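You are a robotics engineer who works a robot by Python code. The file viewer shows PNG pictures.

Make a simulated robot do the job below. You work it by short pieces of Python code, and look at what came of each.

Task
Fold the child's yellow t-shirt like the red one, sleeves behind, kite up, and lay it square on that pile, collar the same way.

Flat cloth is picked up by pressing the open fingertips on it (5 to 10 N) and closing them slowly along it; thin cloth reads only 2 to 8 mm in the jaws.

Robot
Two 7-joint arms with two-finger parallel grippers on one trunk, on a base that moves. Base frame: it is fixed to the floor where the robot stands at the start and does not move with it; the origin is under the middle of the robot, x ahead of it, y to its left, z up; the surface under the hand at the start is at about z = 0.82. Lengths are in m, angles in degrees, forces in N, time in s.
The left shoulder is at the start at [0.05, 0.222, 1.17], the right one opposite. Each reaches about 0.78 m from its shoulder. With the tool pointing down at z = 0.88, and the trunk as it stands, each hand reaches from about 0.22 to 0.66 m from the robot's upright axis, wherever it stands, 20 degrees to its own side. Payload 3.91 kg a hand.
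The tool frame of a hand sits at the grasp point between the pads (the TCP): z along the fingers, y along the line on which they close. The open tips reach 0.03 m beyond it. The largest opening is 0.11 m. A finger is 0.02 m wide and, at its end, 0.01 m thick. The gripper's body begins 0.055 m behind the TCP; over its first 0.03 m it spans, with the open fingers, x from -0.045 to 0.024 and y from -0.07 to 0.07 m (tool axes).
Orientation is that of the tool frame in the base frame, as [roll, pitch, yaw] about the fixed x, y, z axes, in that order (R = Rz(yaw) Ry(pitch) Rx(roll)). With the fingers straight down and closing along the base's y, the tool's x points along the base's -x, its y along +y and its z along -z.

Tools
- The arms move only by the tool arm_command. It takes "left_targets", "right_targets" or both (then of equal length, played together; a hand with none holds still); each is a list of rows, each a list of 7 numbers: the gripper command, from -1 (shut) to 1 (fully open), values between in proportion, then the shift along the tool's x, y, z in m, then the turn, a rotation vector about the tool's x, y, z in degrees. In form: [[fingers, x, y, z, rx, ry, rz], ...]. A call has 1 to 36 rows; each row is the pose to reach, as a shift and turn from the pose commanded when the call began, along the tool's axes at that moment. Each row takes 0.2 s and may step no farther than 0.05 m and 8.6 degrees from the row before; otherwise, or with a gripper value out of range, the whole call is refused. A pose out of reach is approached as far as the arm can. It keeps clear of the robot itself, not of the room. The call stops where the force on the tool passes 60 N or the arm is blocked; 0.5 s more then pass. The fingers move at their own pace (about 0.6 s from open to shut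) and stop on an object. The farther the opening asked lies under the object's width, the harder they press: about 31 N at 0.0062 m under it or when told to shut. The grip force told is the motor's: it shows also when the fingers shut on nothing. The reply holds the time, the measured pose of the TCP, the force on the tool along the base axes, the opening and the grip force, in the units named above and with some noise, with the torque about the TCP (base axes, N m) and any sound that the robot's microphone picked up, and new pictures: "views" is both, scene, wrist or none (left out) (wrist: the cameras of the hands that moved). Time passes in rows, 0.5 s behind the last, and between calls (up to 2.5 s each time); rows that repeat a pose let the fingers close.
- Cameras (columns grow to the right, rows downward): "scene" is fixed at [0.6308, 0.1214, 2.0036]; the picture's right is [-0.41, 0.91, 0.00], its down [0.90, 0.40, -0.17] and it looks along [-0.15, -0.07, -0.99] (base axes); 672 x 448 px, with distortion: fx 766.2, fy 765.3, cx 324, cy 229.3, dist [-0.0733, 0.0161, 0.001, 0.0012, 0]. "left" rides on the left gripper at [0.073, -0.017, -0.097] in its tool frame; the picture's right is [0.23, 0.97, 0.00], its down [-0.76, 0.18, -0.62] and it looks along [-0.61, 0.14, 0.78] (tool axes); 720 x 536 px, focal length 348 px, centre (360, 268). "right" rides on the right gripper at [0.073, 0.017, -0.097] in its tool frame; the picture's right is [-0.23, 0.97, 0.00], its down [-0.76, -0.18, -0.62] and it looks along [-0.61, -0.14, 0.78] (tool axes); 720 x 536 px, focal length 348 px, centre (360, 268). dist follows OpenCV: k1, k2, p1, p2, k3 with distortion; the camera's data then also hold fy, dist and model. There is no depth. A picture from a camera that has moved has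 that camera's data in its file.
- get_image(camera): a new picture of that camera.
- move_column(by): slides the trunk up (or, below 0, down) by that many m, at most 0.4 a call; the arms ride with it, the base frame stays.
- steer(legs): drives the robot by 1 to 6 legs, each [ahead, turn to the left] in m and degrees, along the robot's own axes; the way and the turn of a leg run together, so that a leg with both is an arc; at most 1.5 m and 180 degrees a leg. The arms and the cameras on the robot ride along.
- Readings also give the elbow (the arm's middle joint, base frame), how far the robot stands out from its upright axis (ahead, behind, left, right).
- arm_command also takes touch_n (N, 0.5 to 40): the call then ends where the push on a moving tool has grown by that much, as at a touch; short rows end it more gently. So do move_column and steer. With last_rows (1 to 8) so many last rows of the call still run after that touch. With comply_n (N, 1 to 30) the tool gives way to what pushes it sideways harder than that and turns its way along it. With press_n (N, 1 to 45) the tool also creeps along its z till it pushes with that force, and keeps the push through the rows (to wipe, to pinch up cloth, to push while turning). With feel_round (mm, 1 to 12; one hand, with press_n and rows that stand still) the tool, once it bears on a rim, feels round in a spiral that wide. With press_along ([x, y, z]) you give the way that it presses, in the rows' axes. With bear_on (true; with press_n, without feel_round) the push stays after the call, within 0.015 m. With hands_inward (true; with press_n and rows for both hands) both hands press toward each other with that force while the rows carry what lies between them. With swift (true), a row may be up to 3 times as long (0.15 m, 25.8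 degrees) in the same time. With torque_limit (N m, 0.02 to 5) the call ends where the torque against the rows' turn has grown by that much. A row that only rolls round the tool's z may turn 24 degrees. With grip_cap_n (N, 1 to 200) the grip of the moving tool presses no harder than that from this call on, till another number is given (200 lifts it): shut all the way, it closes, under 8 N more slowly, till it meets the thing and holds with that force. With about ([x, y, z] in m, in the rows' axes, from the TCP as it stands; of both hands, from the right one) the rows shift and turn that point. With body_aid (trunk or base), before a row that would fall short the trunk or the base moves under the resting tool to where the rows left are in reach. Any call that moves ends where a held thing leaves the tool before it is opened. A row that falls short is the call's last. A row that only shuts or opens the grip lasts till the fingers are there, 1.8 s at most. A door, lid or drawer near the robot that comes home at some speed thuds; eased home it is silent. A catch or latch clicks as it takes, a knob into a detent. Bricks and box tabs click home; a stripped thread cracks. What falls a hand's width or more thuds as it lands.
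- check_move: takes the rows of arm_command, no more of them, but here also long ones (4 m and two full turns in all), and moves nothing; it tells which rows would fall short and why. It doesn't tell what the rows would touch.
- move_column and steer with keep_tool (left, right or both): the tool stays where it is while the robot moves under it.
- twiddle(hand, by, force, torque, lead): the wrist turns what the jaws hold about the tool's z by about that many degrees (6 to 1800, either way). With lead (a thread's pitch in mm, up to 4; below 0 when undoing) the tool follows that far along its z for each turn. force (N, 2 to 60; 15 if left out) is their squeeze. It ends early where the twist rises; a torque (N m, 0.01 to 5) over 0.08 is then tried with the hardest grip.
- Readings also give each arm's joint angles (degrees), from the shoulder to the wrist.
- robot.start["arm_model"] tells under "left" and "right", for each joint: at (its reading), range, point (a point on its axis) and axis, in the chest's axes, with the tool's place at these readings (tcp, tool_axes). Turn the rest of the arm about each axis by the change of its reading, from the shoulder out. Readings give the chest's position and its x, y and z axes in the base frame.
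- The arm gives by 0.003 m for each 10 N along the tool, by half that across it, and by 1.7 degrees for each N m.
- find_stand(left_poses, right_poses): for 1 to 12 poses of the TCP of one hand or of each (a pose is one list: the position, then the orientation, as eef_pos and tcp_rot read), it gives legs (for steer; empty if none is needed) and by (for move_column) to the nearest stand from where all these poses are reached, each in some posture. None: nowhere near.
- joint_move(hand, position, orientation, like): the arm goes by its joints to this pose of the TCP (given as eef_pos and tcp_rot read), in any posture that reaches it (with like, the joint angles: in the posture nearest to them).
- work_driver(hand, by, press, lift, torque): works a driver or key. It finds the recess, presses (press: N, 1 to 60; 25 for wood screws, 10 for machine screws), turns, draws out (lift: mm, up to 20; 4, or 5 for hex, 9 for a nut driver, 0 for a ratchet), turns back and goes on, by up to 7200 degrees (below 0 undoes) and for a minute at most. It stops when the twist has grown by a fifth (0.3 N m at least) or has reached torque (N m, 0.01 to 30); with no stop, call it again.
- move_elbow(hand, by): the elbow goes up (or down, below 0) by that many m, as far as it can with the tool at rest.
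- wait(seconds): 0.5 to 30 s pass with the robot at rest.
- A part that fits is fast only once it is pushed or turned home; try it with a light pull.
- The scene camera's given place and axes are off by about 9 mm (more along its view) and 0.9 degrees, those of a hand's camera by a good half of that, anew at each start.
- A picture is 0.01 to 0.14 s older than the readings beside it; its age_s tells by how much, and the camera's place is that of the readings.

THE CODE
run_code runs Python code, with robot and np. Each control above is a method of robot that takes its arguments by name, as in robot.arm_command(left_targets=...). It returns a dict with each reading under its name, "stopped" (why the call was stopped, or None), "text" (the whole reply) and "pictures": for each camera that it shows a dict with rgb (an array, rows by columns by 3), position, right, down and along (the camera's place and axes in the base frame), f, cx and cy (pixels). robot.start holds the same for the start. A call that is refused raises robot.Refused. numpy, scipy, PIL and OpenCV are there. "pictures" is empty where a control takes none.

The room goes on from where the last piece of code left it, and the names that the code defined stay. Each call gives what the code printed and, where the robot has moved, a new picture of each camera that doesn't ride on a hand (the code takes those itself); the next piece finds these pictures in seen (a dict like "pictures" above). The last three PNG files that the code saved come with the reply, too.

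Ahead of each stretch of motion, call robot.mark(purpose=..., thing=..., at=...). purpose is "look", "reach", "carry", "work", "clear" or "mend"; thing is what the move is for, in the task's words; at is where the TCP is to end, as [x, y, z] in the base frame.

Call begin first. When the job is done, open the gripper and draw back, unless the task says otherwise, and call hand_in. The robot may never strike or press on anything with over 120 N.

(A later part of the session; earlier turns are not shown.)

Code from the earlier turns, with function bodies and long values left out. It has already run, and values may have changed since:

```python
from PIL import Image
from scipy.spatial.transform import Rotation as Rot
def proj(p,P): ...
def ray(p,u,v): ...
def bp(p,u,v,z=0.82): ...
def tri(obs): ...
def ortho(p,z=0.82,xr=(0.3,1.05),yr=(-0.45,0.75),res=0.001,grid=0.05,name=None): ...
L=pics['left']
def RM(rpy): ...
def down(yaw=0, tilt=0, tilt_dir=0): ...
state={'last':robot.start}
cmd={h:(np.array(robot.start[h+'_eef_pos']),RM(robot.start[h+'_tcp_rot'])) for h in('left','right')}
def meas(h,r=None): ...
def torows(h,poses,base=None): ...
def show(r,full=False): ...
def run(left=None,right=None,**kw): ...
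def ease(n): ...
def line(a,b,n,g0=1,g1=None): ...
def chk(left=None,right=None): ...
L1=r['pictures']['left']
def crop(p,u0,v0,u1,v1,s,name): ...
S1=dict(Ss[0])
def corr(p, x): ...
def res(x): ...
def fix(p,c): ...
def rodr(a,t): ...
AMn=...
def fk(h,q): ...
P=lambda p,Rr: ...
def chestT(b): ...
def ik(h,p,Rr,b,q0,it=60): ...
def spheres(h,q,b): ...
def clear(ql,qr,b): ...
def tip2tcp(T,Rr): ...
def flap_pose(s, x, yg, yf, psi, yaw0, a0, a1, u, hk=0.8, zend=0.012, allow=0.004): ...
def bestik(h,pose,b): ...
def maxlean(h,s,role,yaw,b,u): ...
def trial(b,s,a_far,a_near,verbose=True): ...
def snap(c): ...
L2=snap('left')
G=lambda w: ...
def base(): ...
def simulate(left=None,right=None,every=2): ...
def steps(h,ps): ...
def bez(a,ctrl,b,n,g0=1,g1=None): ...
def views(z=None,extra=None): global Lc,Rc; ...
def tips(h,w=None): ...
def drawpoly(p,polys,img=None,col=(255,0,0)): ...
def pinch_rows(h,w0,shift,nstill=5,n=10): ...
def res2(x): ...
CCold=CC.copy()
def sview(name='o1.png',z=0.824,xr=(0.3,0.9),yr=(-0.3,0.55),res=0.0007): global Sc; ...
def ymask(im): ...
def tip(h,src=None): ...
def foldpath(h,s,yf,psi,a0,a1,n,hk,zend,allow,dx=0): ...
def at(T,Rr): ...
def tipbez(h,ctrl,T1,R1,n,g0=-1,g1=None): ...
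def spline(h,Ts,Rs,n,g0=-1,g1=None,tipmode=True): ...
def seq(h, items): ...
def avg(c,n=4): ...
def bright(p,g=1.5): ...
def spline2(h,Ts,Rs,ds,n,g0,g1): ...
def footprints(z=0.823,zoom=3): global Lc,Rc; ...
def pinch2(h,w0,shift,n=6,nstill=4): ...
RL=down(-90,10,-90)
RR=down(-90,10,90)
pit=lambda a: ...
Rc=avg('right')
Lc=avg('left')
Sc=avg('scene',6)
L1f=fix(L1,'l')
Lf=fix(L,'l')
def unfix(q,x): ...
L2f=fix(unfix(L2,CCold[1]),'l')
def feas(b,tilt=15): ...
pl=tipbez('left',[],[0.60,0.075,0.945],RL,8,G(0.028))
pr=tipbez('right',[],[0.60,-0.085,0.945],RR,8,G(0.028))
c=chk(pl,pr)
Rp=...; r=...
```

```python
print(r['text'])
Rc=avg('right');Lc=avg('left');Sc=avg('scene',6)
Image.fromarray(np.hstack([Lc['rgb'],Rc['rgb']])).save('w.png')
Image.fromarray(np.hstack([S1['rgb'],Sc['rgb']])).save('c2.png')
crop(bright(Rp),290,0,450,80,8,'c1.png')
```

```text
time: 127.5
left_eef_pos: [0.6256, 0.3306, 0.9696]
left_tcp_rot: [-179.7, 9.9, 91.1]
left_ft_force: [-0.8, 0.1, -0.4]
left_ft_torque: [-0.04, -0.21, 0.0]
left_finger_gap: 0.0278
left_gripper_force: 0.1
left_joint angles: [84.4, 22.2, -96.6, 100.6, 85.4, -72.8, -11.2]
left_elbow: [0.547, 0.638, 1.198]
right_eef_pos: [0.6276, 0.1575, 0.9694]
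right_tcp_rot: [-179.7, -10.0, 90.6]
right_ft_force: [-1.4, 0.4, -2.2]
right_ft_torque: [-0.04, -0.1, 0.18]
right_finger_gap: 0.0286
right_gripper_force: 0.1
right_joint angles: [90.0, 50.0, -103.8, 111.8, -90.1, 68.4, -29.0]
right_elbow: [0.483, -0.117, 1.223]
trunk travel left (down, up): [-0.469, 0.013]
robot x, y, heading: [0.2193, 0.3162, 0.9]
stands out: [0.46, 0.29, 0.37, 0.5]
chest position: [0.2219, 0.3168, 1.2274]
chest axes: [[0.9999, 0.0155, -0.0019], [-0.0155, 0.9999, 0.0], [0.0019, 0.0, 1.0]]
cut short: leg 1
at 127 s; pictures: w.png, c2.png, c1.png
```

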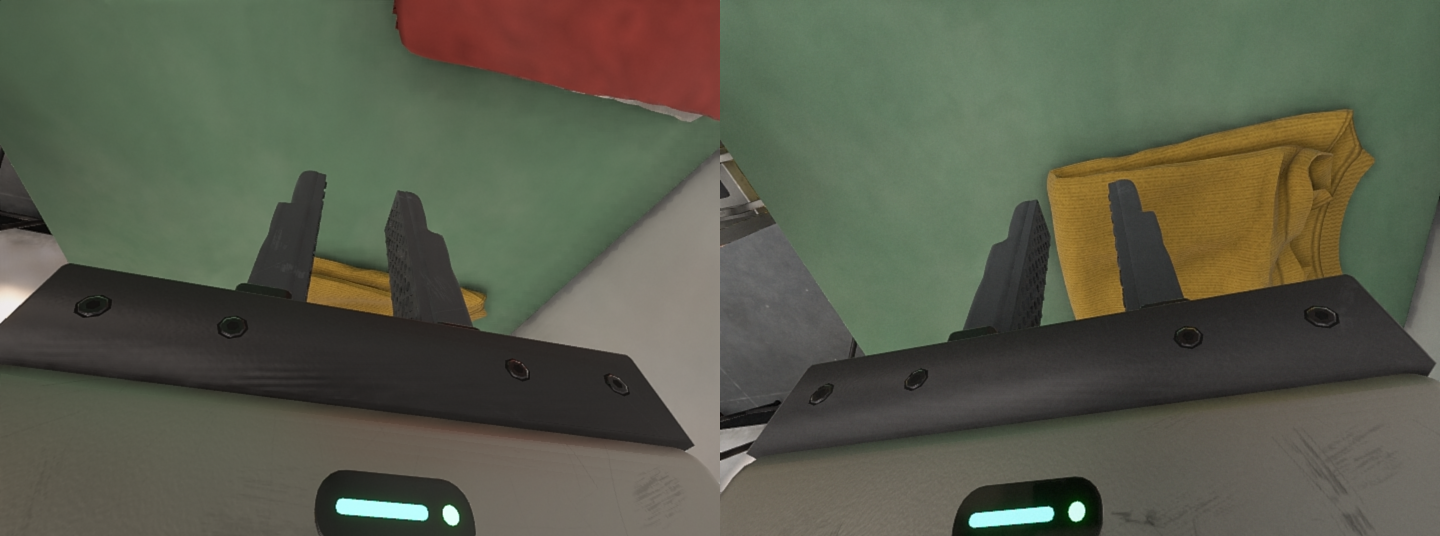

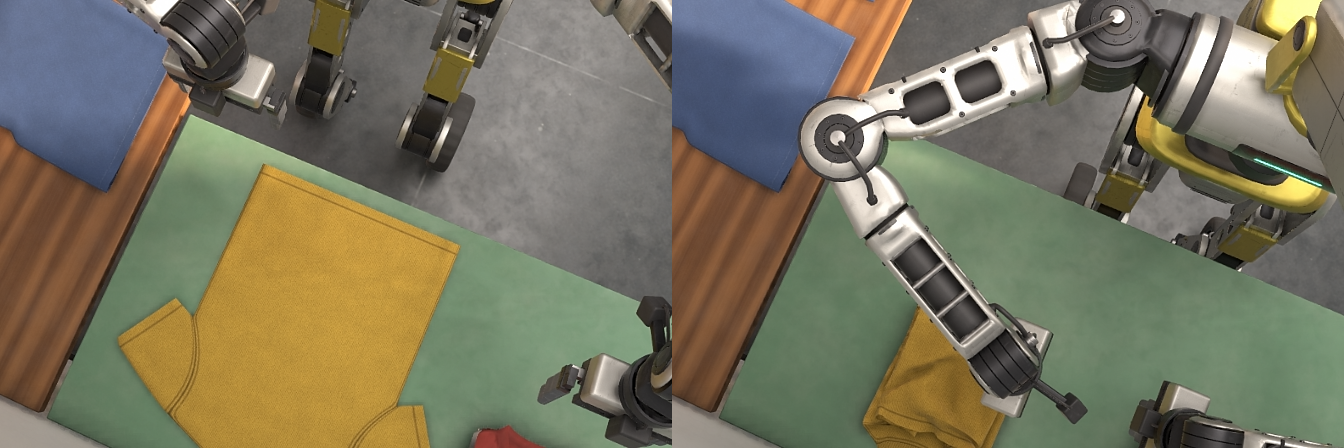

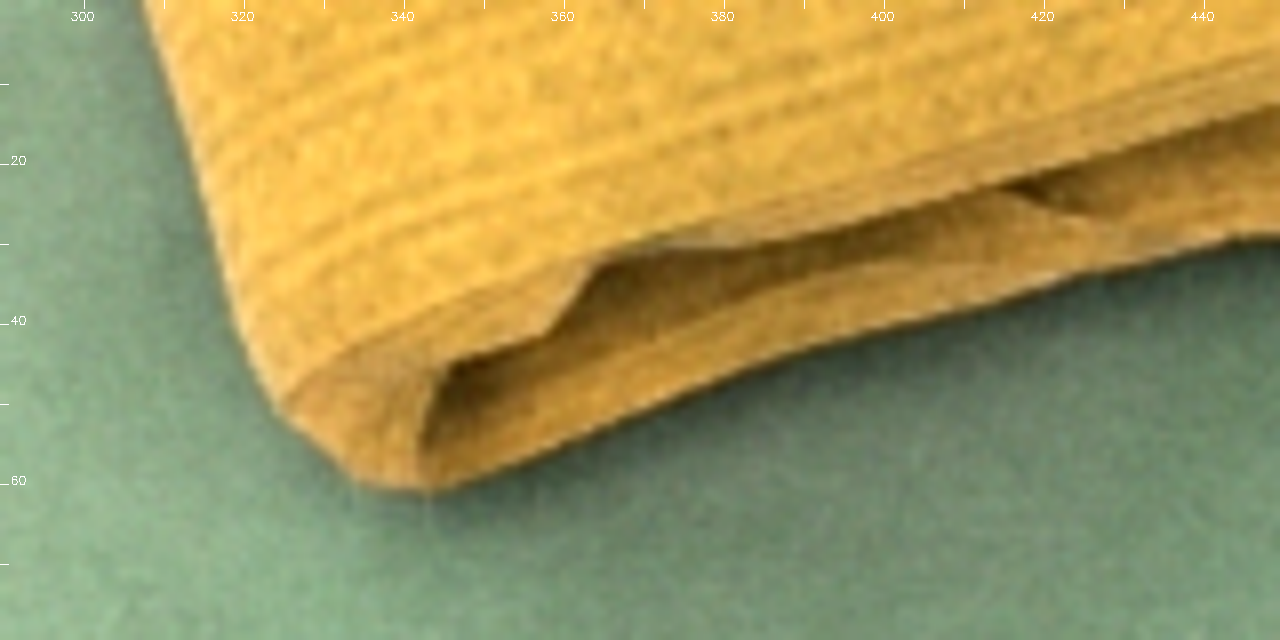

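```python
W=0.029
RLp=pit(-6)*RL;RRp=pit(-6)*RR
TL=np.array([0.590-0.003+W/2,0.135,0]);TR=np.array([0.588-0.003+W/2,-0.001,0])
pl=tipbez('left',[[0.605,0.15,0.925]],TL+[0,0,0.866],RLp,10,G(W));pr=tipbez('right',[[0.603,0.0,0.925]],TR+[0,0,0.866],RRp,10,G(W))
way=[((0.61,0.067,0.825),-6),((0.62,0.067,0.95),-6),((0.63,0.067,1.08),-6),((0.58,0.26,1.09),-3),((0.57,0.448,1.075),0),((0.68,0.452,1.03),-3),((0.76,0.456,0.96),-6),((0.812,0.458,0.885),-12),((0.838,0.459,0.885),-25)]
fl=[at([T[0],T[1]+0.068,T[2]],pit(a)*RL)+(-1,) for T,a in way];fr=[at([T[0],T[1]-0.068,T[2]],pit(a)*RR)+(-1,) for T,a in way]
print(steps('left',pl),steps('right',pr));simulate(pl,pr);simulate(pl+fl,pr+fr);c=chk(pl+fl,pr+fr)
if 'every row is in reach' in c['text']:
    robot.mark(purpose='reach',thing="folded yellow t-shirt's crease",at=list(pl[-1][0]))
    r=run(pl,pr);footprints(0.835);views()
```

```text
(np.float64(0.0268), np.float64(0.79)) (np.float64(0.0242), np.float64(0.78))
ik err [0. 0.] min clear 0.041 at 9 wall 0.169 [  75.  -14. -103.   70.   73.  -67.   -2.] [  82.   77. -111.  112.  -98.   54.  -54.]
ik err [0. 0.] min clear 0.041 at 14 wall 0.007 [ 69.  37. -83.  71.  70. -53. -56.] [  81.   -6. -110.   45. -100.   48.  -31.]
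every row is in reach
t 129.9 stopped None
  left [0.5969, 0.1398, 0.8959] [173.7, 10.0, 88.9] F [-0.6, -0.2, 0.6] gap 0.0278 0.1 elb [0.541, 0.451, 1.15] [75.0, -14.4, -102.6, 70.2, 73.1, -66.7, -2.0]
  right [0.5945, -0.0065, 0.8953] [173.8, -10.0, 91.1] F [-2.2, 1.1, -0.3] gap 0.0286 0.0 elb [0.362, -0.189, 1.207] [80.3, 76.8, -108.6, 111.9, -98.6, 54.1, -53.7]
  base [0.219, 0.3162, 0.9] chest [0.2199, 0.3168, 1.2276]
  > left joints allow a turn about the tool's z of: [170.0, -190.0]
  > right joints allow a turn about the tool's z of: [220.0, -110.0]
at 130 s; pictures: scene, f.png, w.png
```

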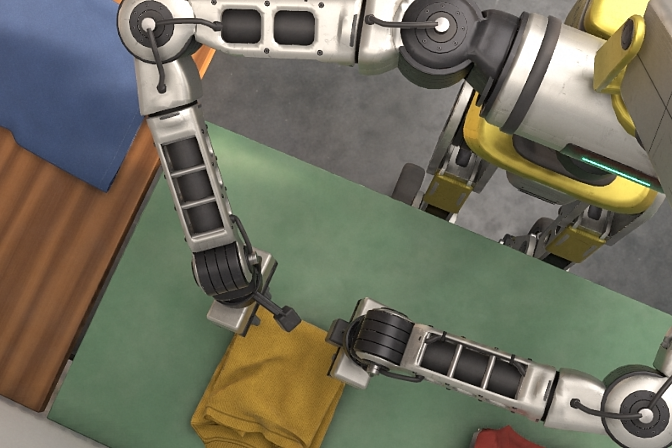

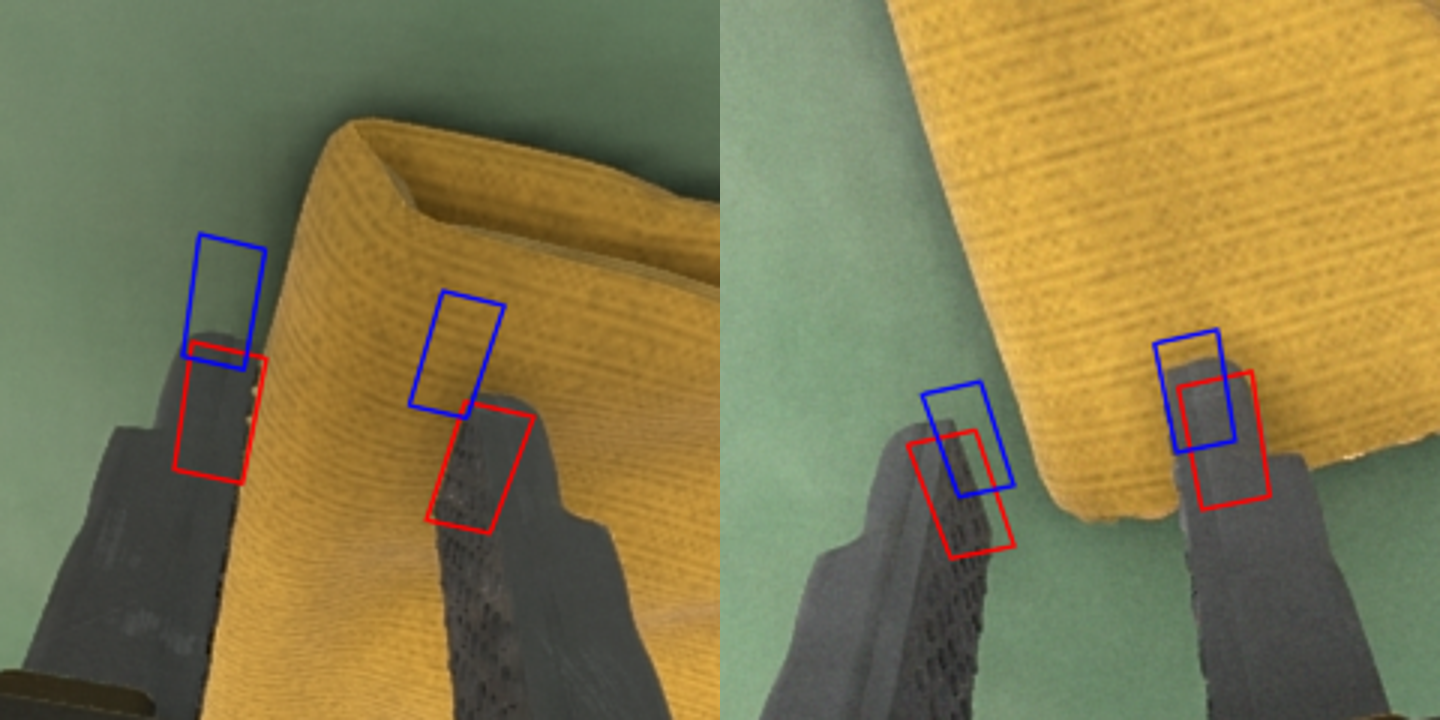

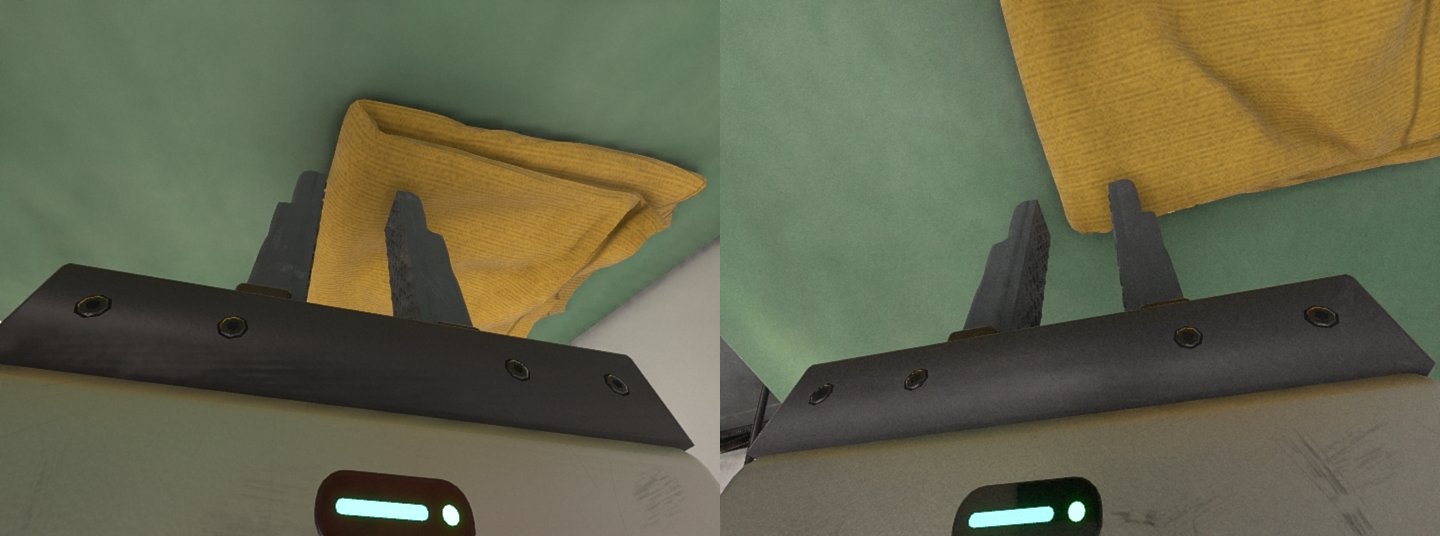

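```python
pl=tipbez('left',[],TL+[0.0005,0.001,0.8295],RLp,5,G(W));pr=tipbez('right',[],TR+[0.003,0,0.8295],RRp,5,G(W))
robot.mark(purpose='reach',thing="folded yellow t-shirt's crease",at=list(pl[-1][0]))
r=run(pl,pr)
def pinch3(h,w0,shift,n=7,nstill=3,wend=0.004):
    p,Rr=cmd[h];shift=np.array(shift,float);o=[(p,Rr,G(w0))]*nstill
    for i in range(1,n+1): o.append((p+shift*min(1,(i+0.3)/n),Rr,G(w0+(wend-w0)*i/n)))
    return o+[(p+shift,Rr,-1)]
robot.mark(purpose='work',thing="pinch the folded yellow t-shirt's crease",at=list(pl[-1][0]))
r=run(pinch3('left',W,[0.008,0,0]),pinch3('right',W,[0.008,0,0]),press_n=6)
print(tip('left'),tip('right'))
footprints();sview();
```

```text
t 131.3 stopped None
  left [0.597, 0.1416, 0.8601] [173.6, 10.1, 88.9] F [-1.0, -0.3, 2.1] gap 0.028 0.6 elb [0.533, 0.448, 1.13] [70.8, -15.1, -105.0, 66.3, 70.5, -63.4, -3.5]
  right [0.5982, -0.0054, 0.8602] [173.7, -10.0, 91.1] F [-1.7, 1.0, 0.8] gap 0.0286 0.3 elb [0.377, -0.182, 1.196] [75.8, 73.1, -109.8, 107.3, -100.5, 48.7, -53.5]
  base [0.219, 0.3162, 0.9] chest [0.2197, 0.317, 1.2277]
  > left joints allow a turn about the tool's z of: [170.0, -200.0]
  > right joints allow a turn about the tool's z of: [220.0, -120.0]
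t 134.7 stopped None
  left [0.6038, 0.1408, 0.8613] [173.8, 10.3, 88.9] F [-2.2, 0.1, 6.0] gap 0.0068 18.3 elb [0.532, 0.446, 1.129] [70.6, -15.4, -104.3, 64.3, 71.3, -63.4, -5.5]
  right [0.6057, -0.0047, 0.8589] [173.8, -9.9, 91.1] F [-2.4, 0.9, 7.2] gap 0.005 31.0 elb [0.384, -0.18, 1.193] [75.6, 71.7, -109.3, 105.4, -99.5, 49.0, -54.2]
  base [0.2191, 0.3162, 0.9] chest [0.219, 0.3173, 1.2276]
  > left joints allow a turn about the tool's z of: [160.0, -200.0]
  > right joints allow a turn about the tool's z of: [220.0, -110.0]
[0.60693701 0.13540609 0.83195609] [6.08840945e-01 4.88958792e-04 8.29519578e-01]
at 135 s; pictures: scene, f.png, o1.png
```

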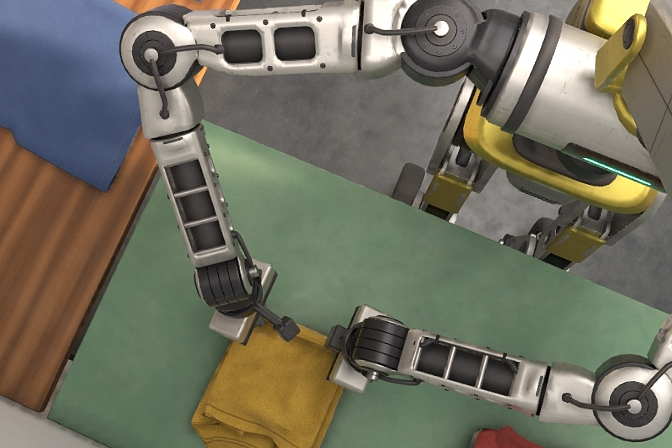

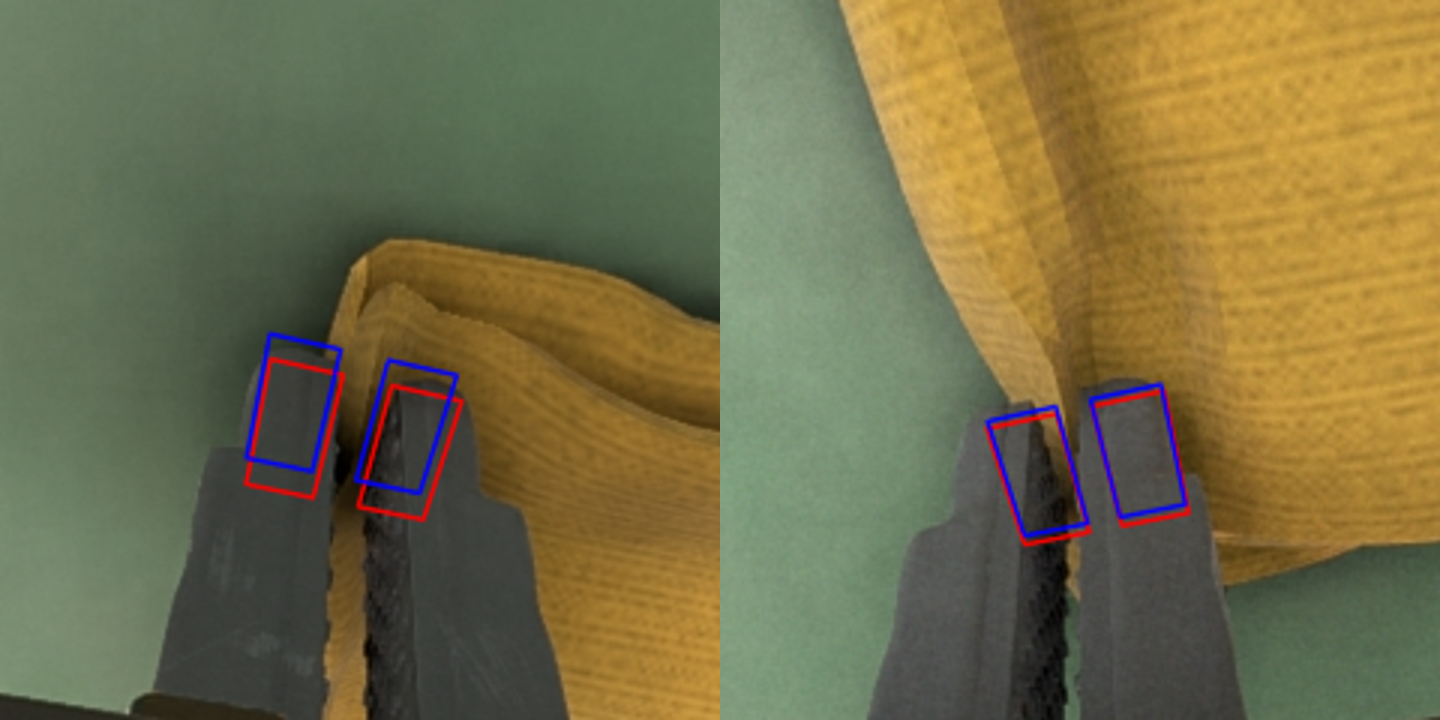

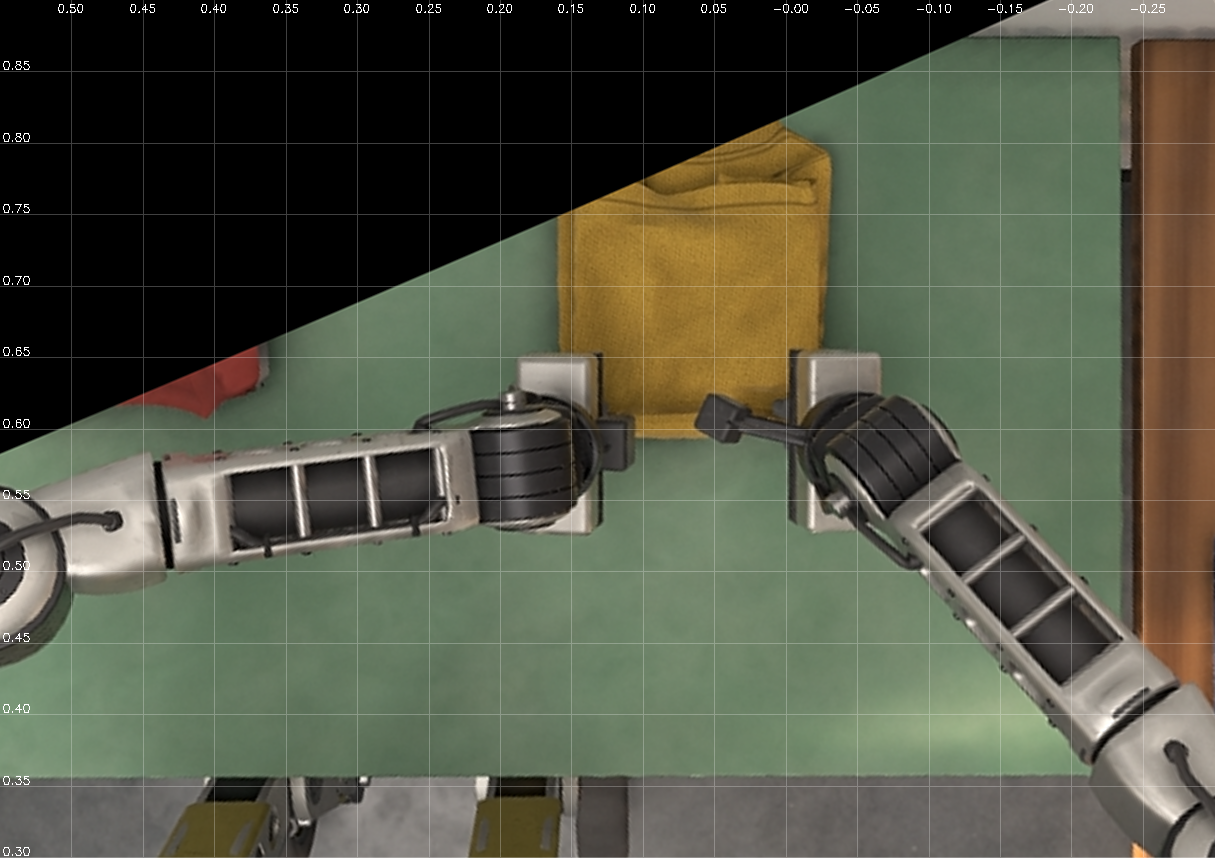

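```python
def both(way,ds,n,g0=-1,g1=-1,half=None):
    # way: (centre, pitch, yaw) of the pair of hands
    half=half or HALF;o=[]
    for h,s,R0 in(('left',1,RL),('right',-1,RR)):
        Ts_=[np.array(T)+Rot.from_euler('z',y,degrees=True).apply([0,s*half,0]) for T,a,y in way]
        Rs_=[Rot.from_euler('z',y,degrees=True)*pit(a)*R0 for T,a,y in way]
        o.append(spline2(h,Ts_,Rs_,ds,n,g0,g1))
    return o
HALF=(tip('left')[1]-tip('right')[1])/2+0.0005;yc0=(tip('left')[1]+tip('right')[1])/2;print(HALF,yc0)
pl,pr=both([((0.625,yc0,0.90),-10,0),((0.655,yc0+0.002,0.99),-12,0),((0.665,yc0+0.008,1.085),-6,0)],[0.3,0.62,1],20)
print(steps('left',pl),steps('right',pr));simulate(pl,pr);c=chk(pl,pr)
if 'every row is in reach' in c['text']:
    robot.mark(purpose='carry',thing="folded yellow t-shirt",at=list(pl[-1][0]))
    r=run(pl,pr);views();crop(bright(avg('scene'),1.3),180,250,420,448,5,'c1.png')
```

```text
0.06795856639036597 0.06794752518223811
(np.float64(0.019), np.float64(0.95)) (np.float64(0.0189), np.float64(0.95))
ik err [0. 0.] min clear 0.041 at 14 wall 0.142 [ 95. -14. -82.  61.  88. -87. -16.] [103.  70. -92. 103. -78.  88. -56.]
every row is in reach
t 139.1 stopped None
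  left [0.6643, 0.1473, 1.1112] [174.1, 9.6, 88.9] F [-0.8, 0.5, -1.4] gap 0.0054 30.9 elb [0.549, 0.448, 1.257] [95.4, -14.9, -82.4, 59.9, 88.5, -87.1, -16.4]
  right [0.663, 0.0014, 1.1119] [173.6, -10.0, 91.3] F [-1.6, 1.0, -2.4] gap 0.0046 30.8 elb [0.396, -0.1749, 1.252] [101.7, 69.9, -91.1, 102.8, -79.0, 87.9, -56.3]
  base [0.219, 0.3162, 0.9] chest [0.22, 0.3167, 1.228]
  > left joints allow a turn about the tool's z of: [150.0, -180.0]
  > right joints allow a turn about the tool's z of: [230.0, -110.0]
at 140 s; pictures: scene, w.png, c1.png
```

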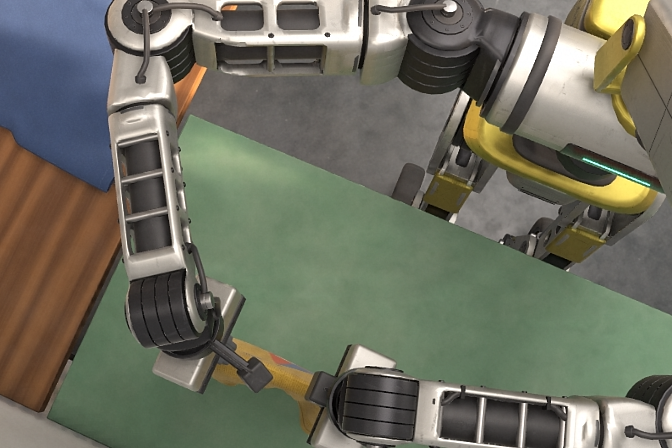

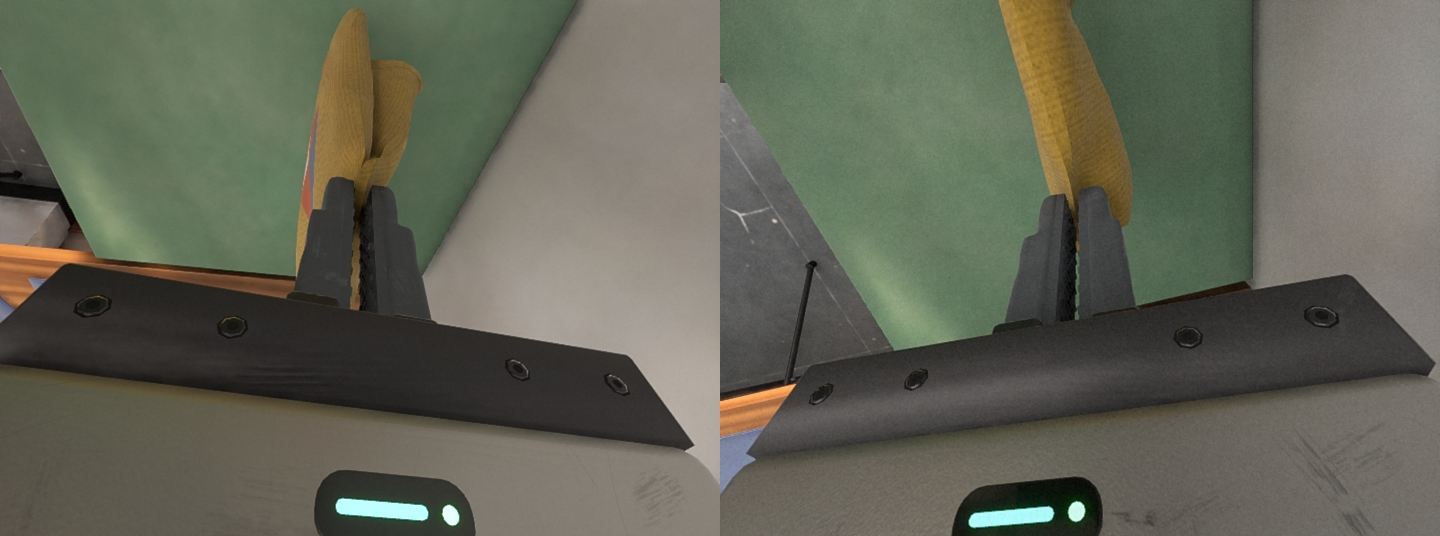

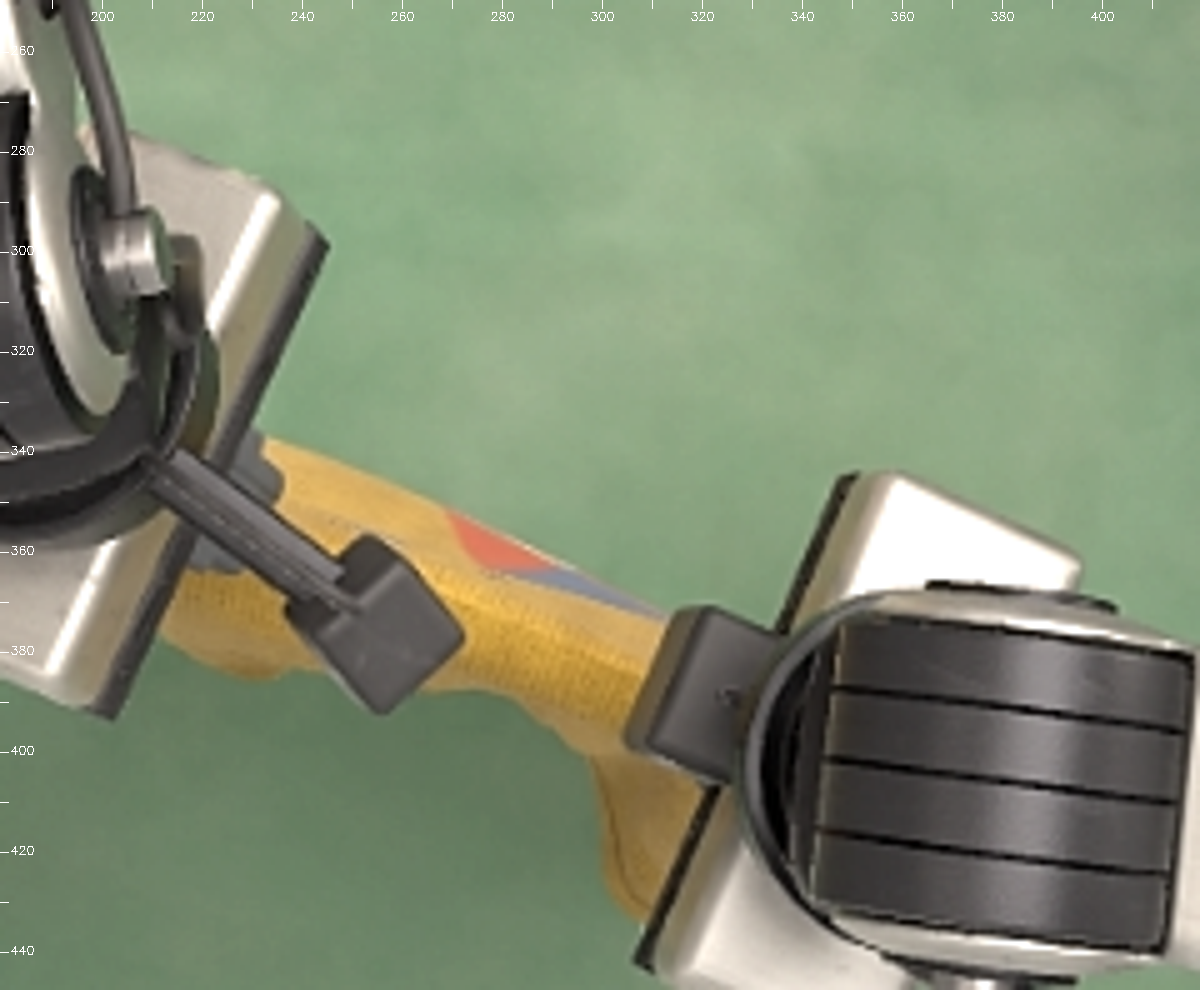

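```python
ya=lambda x:0.4495+0.043*(x-0.606)
pl,pr=both([((0.57,0.24,1.085),3,1),((0.505,0.39,1.078),10,2),((0.49,ya(0.49),1.066),14,2.3)],[0.42,0.8,1],22)
lay=[((0.54,ya(0.54),1.015),16,2.3),((0.61,ya(0.61),1.005),16,2.3),((0.68,ya(0.68),0.998),12,2.3),((0.75,ya(0.75),0.958),3,2.3),((0.80,ya(0.8),0.90),-8,2.3)]
fl,fr=both(lay,[0.2,0.4,0.6,0.8,1],8)
print(steps('left',pl),steps('right',pr));simulate(pl,pr);c=chk(pl+fl,pr+fr)
if 'every row is in reach' in c['text']:
    robot.mark(purpose='carry',thing="folded yellow t-shirt",at=list(pl[-1][0]))
    r=run(pl,pr);views();sview(xr=(0.3,0.75),yr=(0.2,0.7),res=0.0005,z=0.851)
```

```text
(np.float64(0.0265), np.float64(1.19)) (np.float64(0.0263), np.float64(1.19))
ik err [0. 0.] min clear 0.041 at 15 wall 0.147 [ 83.  65. -71. 132. 113. -97. -18.] [101.  13. -91. 110. -66.  77.   4.]
every row is in reach
t 144.7 stopped None
  left [0.4961, 0.516, 1.094] [-166.1, 9.3, 94.7] F [-0.6, -1.4, -0.8] gap 0.0052 31.1 elb [0.41, 0.801, 1.215] [82.6, 63.8, -70.6, 131.5, 112.4, -97.1, -16.9]
  right [0.5008, 0.3703, 1.0931] [-165.9, -10.1, 89.9] F [-1.3, -0.6, -0.2] gap 0.0046 31.0 elb [0.563, 0.05, 1.284] [101.2, 13.5, -91.5, 110.0, -66.3, 75.9, 4.0]
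  base [0.2191, 0.3162, 0.9] chest [0.22, 0.3166, 1.2277]
  > left joints allow a turn about the tool's z of: [160.0, -190.0]
  > right joints allow a turn about the tool's z of: [240.0, -180.0]
at 145 s; pictures: scene, w.png, o1.png
```

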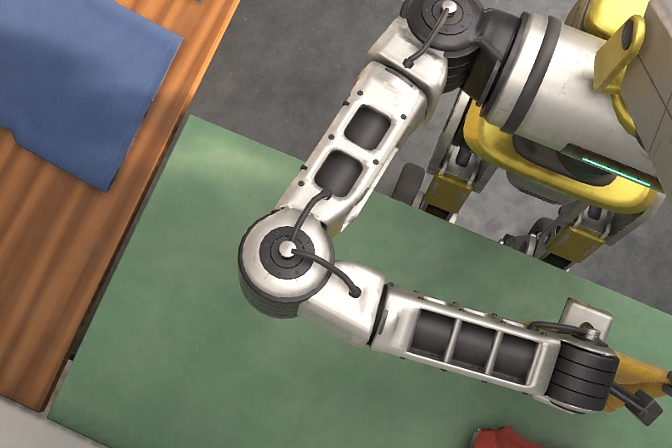

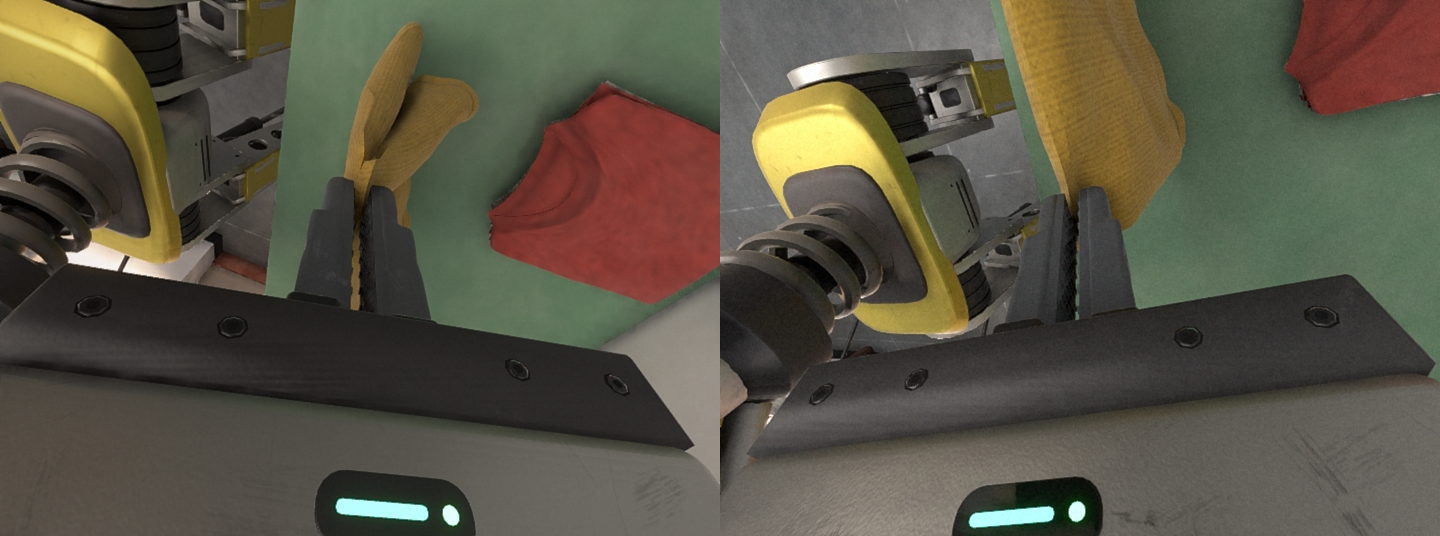

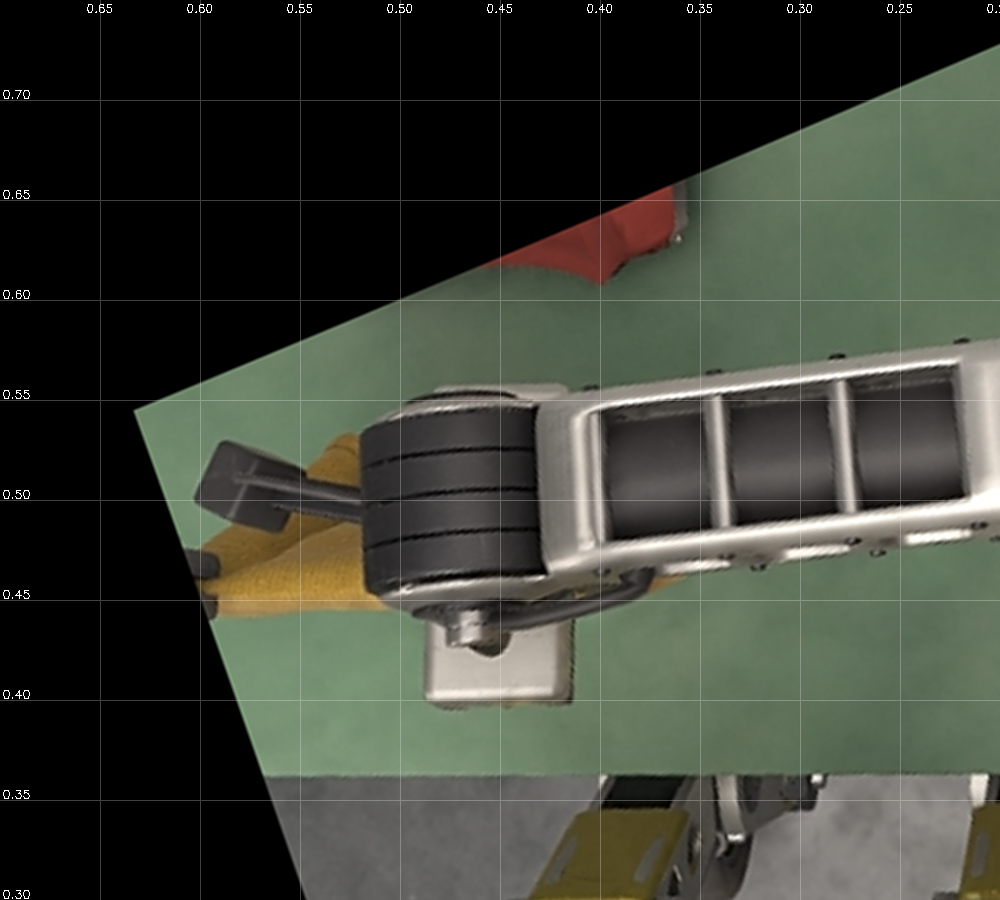

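```python
for n,(u,v) in dict(tipL=(546,128),tipR=(491,211),shR=(493,249),farR=(655,304),shL=(612,92)).items(): print(n,np.round(bp(Lc,u,v,0.853),4))
pl,pr=both(lay[:3],[0.36,0.68,1],16)
print(steps('left',pl),steps('right',pr));simulate(pl,pr);c=chk(pl,pr)
if 'every row is in reach' in c['text']:
    robot.mark(purpose='carry',thing="folded yellow t-shirt",at=list(pl[-1][0]))
    r=run(pl,pr);views();sview(xr=(0.3,0.75),yr=(0.2,0.7),res=0.0005,z=0.851)
```

```text
tipL [0.6056 0.5017 0.853 ]
tipR [0.6094 0.4075 0.853 ]
shR [0.6379 0.3632 0.853 ]
farR [0.8284 0.3778 0.853 ]
shL [0.6319 0.543  0.853 ]
(np.float64(0.0178), np.float64(0.86)) (np.float64(0.0178), np.float64(0.86))
ik err [0. 0.] min clear 0.041 at 4 wall 0.089 [ 80.  43. -78.  86.  98. -96. -44.] [ 92.   2. -97.  62. -70.  83. -32.]
every row is in reach
t 151.6 stopped None
  left [0.685, 0.5244, 1.0257] [-167.8, 9.2, 94.3] F [0.1, -1.1, -1.2] gap 0.0052 30.8 elb [0.493, 0.731, 1.192] [80.3, 42.7, -79.0, 85.6, 97.8, -95.9, -44.4]
  right [0.6892, 0.3786, 1.0254] [-167.7, -9.9, 90.4] F [-1.3, -0.8, -1.4] gap 0.0044 30.9 elb [0.571, 0.106, 1.23] [90.9, 2.6, -95.7, 62.5, -70.8, 83.2, -32.4]
  base [0.219, 0.3162, 0.9] chest [0.2199, 0.3167, 1.2273]
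  > left joints allow a turn about the tool's z of: [120.0, -220.0]
  > right joints allow a turn about the tool's z of: [220.0, -140.0]
at 152 s; pictures: scene, w.png, o1.png
```

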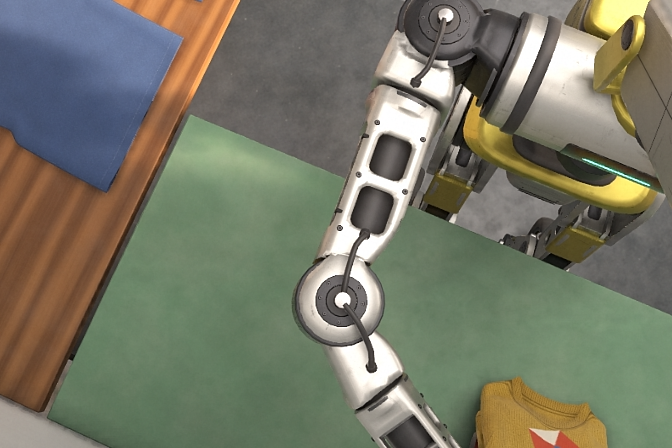

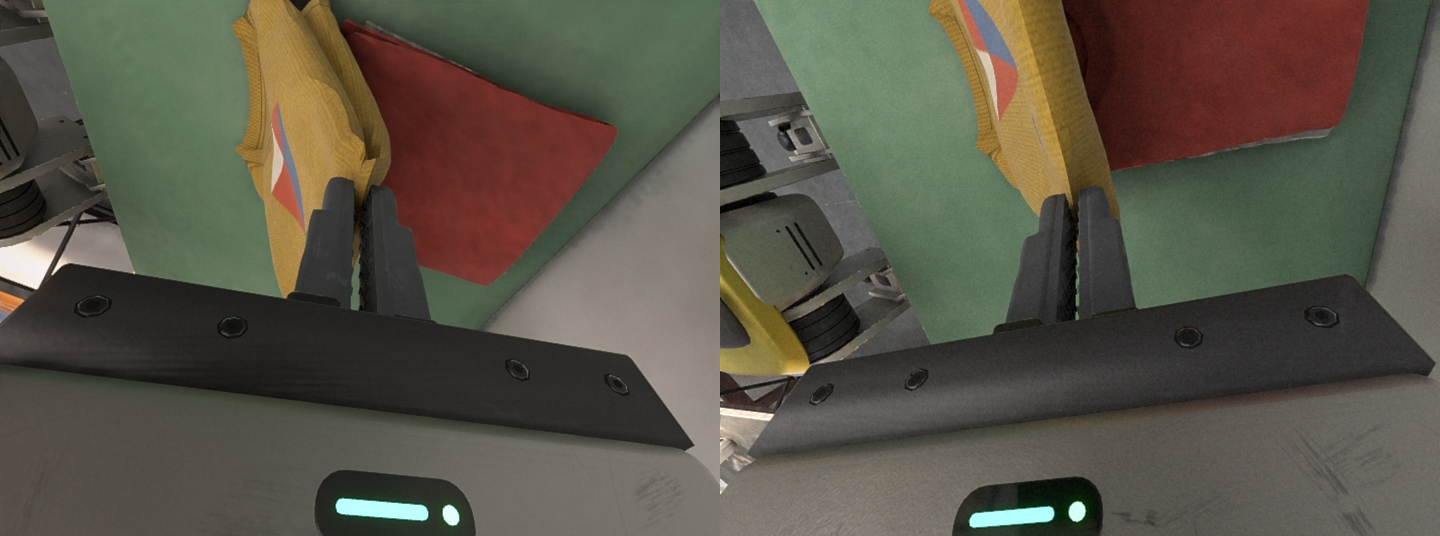

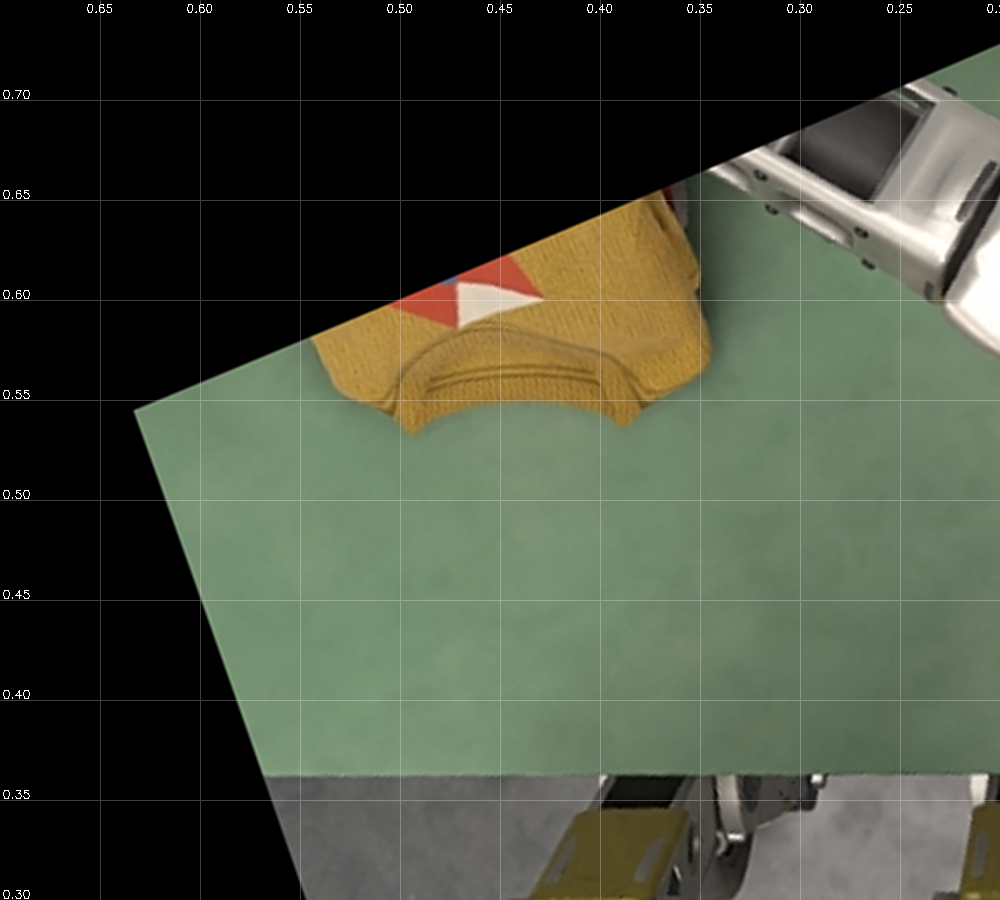

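```python
pl,pr=both([((0.752,ya(0.752)+0.001,0.960),3,2.3),((0.792,ya(0.792)+0.001,0.918),-6,2.3),((0.808,ya(0.808)+0.001,0.892),-10,2.3)],[0.48,0.82,1],15)
print(steps('left',pl),steps('right',pr));simulate(pl,pr);c=chk(pl,pr)
if 'every row is in reach' in c['text']:
    robot.mark(purpose='carry',thing="folded yellow t-shirt",at=list(pl[-1][0]))
    r=run(pl,pr);views();sview(xr=(0.3,0.75),yr=(0.2,0.7),res=0.0005,z=0.86)
```

```text
(np.float64(0.0134), np.float64(2.18)) (np.float64(0.0134), np.float64(2.18))
ik err [0. 0.] min clear 0.041 at 2 wall 0.003 [ 72.  34. -82.  65.  80. -68. -59.] [  80.  -11. -102.   30.  -85.   62.  -51.]
every row is in reach
t 157.0 stopped None
  left [0.8013, 0.5312, 0.9209] [169.9, 9.4, 90.5] F [-2.5, -0.2, 0.5] gap 0.0049 31.8 elb [0.513, 0.689, 1.15] [72.2, 33.0, -82.1, 64.6, 80.3, -68.5, -58.9]
  right [0.8067, 0.3849, 0.9203] [170.0, -10.0, 94.0] F [-2.5, -0.4, -1.4] gap 0.0041 30.9 elb [0.555, 0.178, 1.171] [79.6, -11.4, -102.0, 29.1, -84.5, 62.3, -51.8]
  base [0.219, 0.3162, 0.9] chest [0.2198, 0.3168, 1.2273]
  > left joints allow a turn about the tool's z of: [110.0, -230.0]
  > right joints allow a turn about the tool's z of: [220.0, -120.0]
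at 157 s; pictures: scene, w.png, o1.png
```

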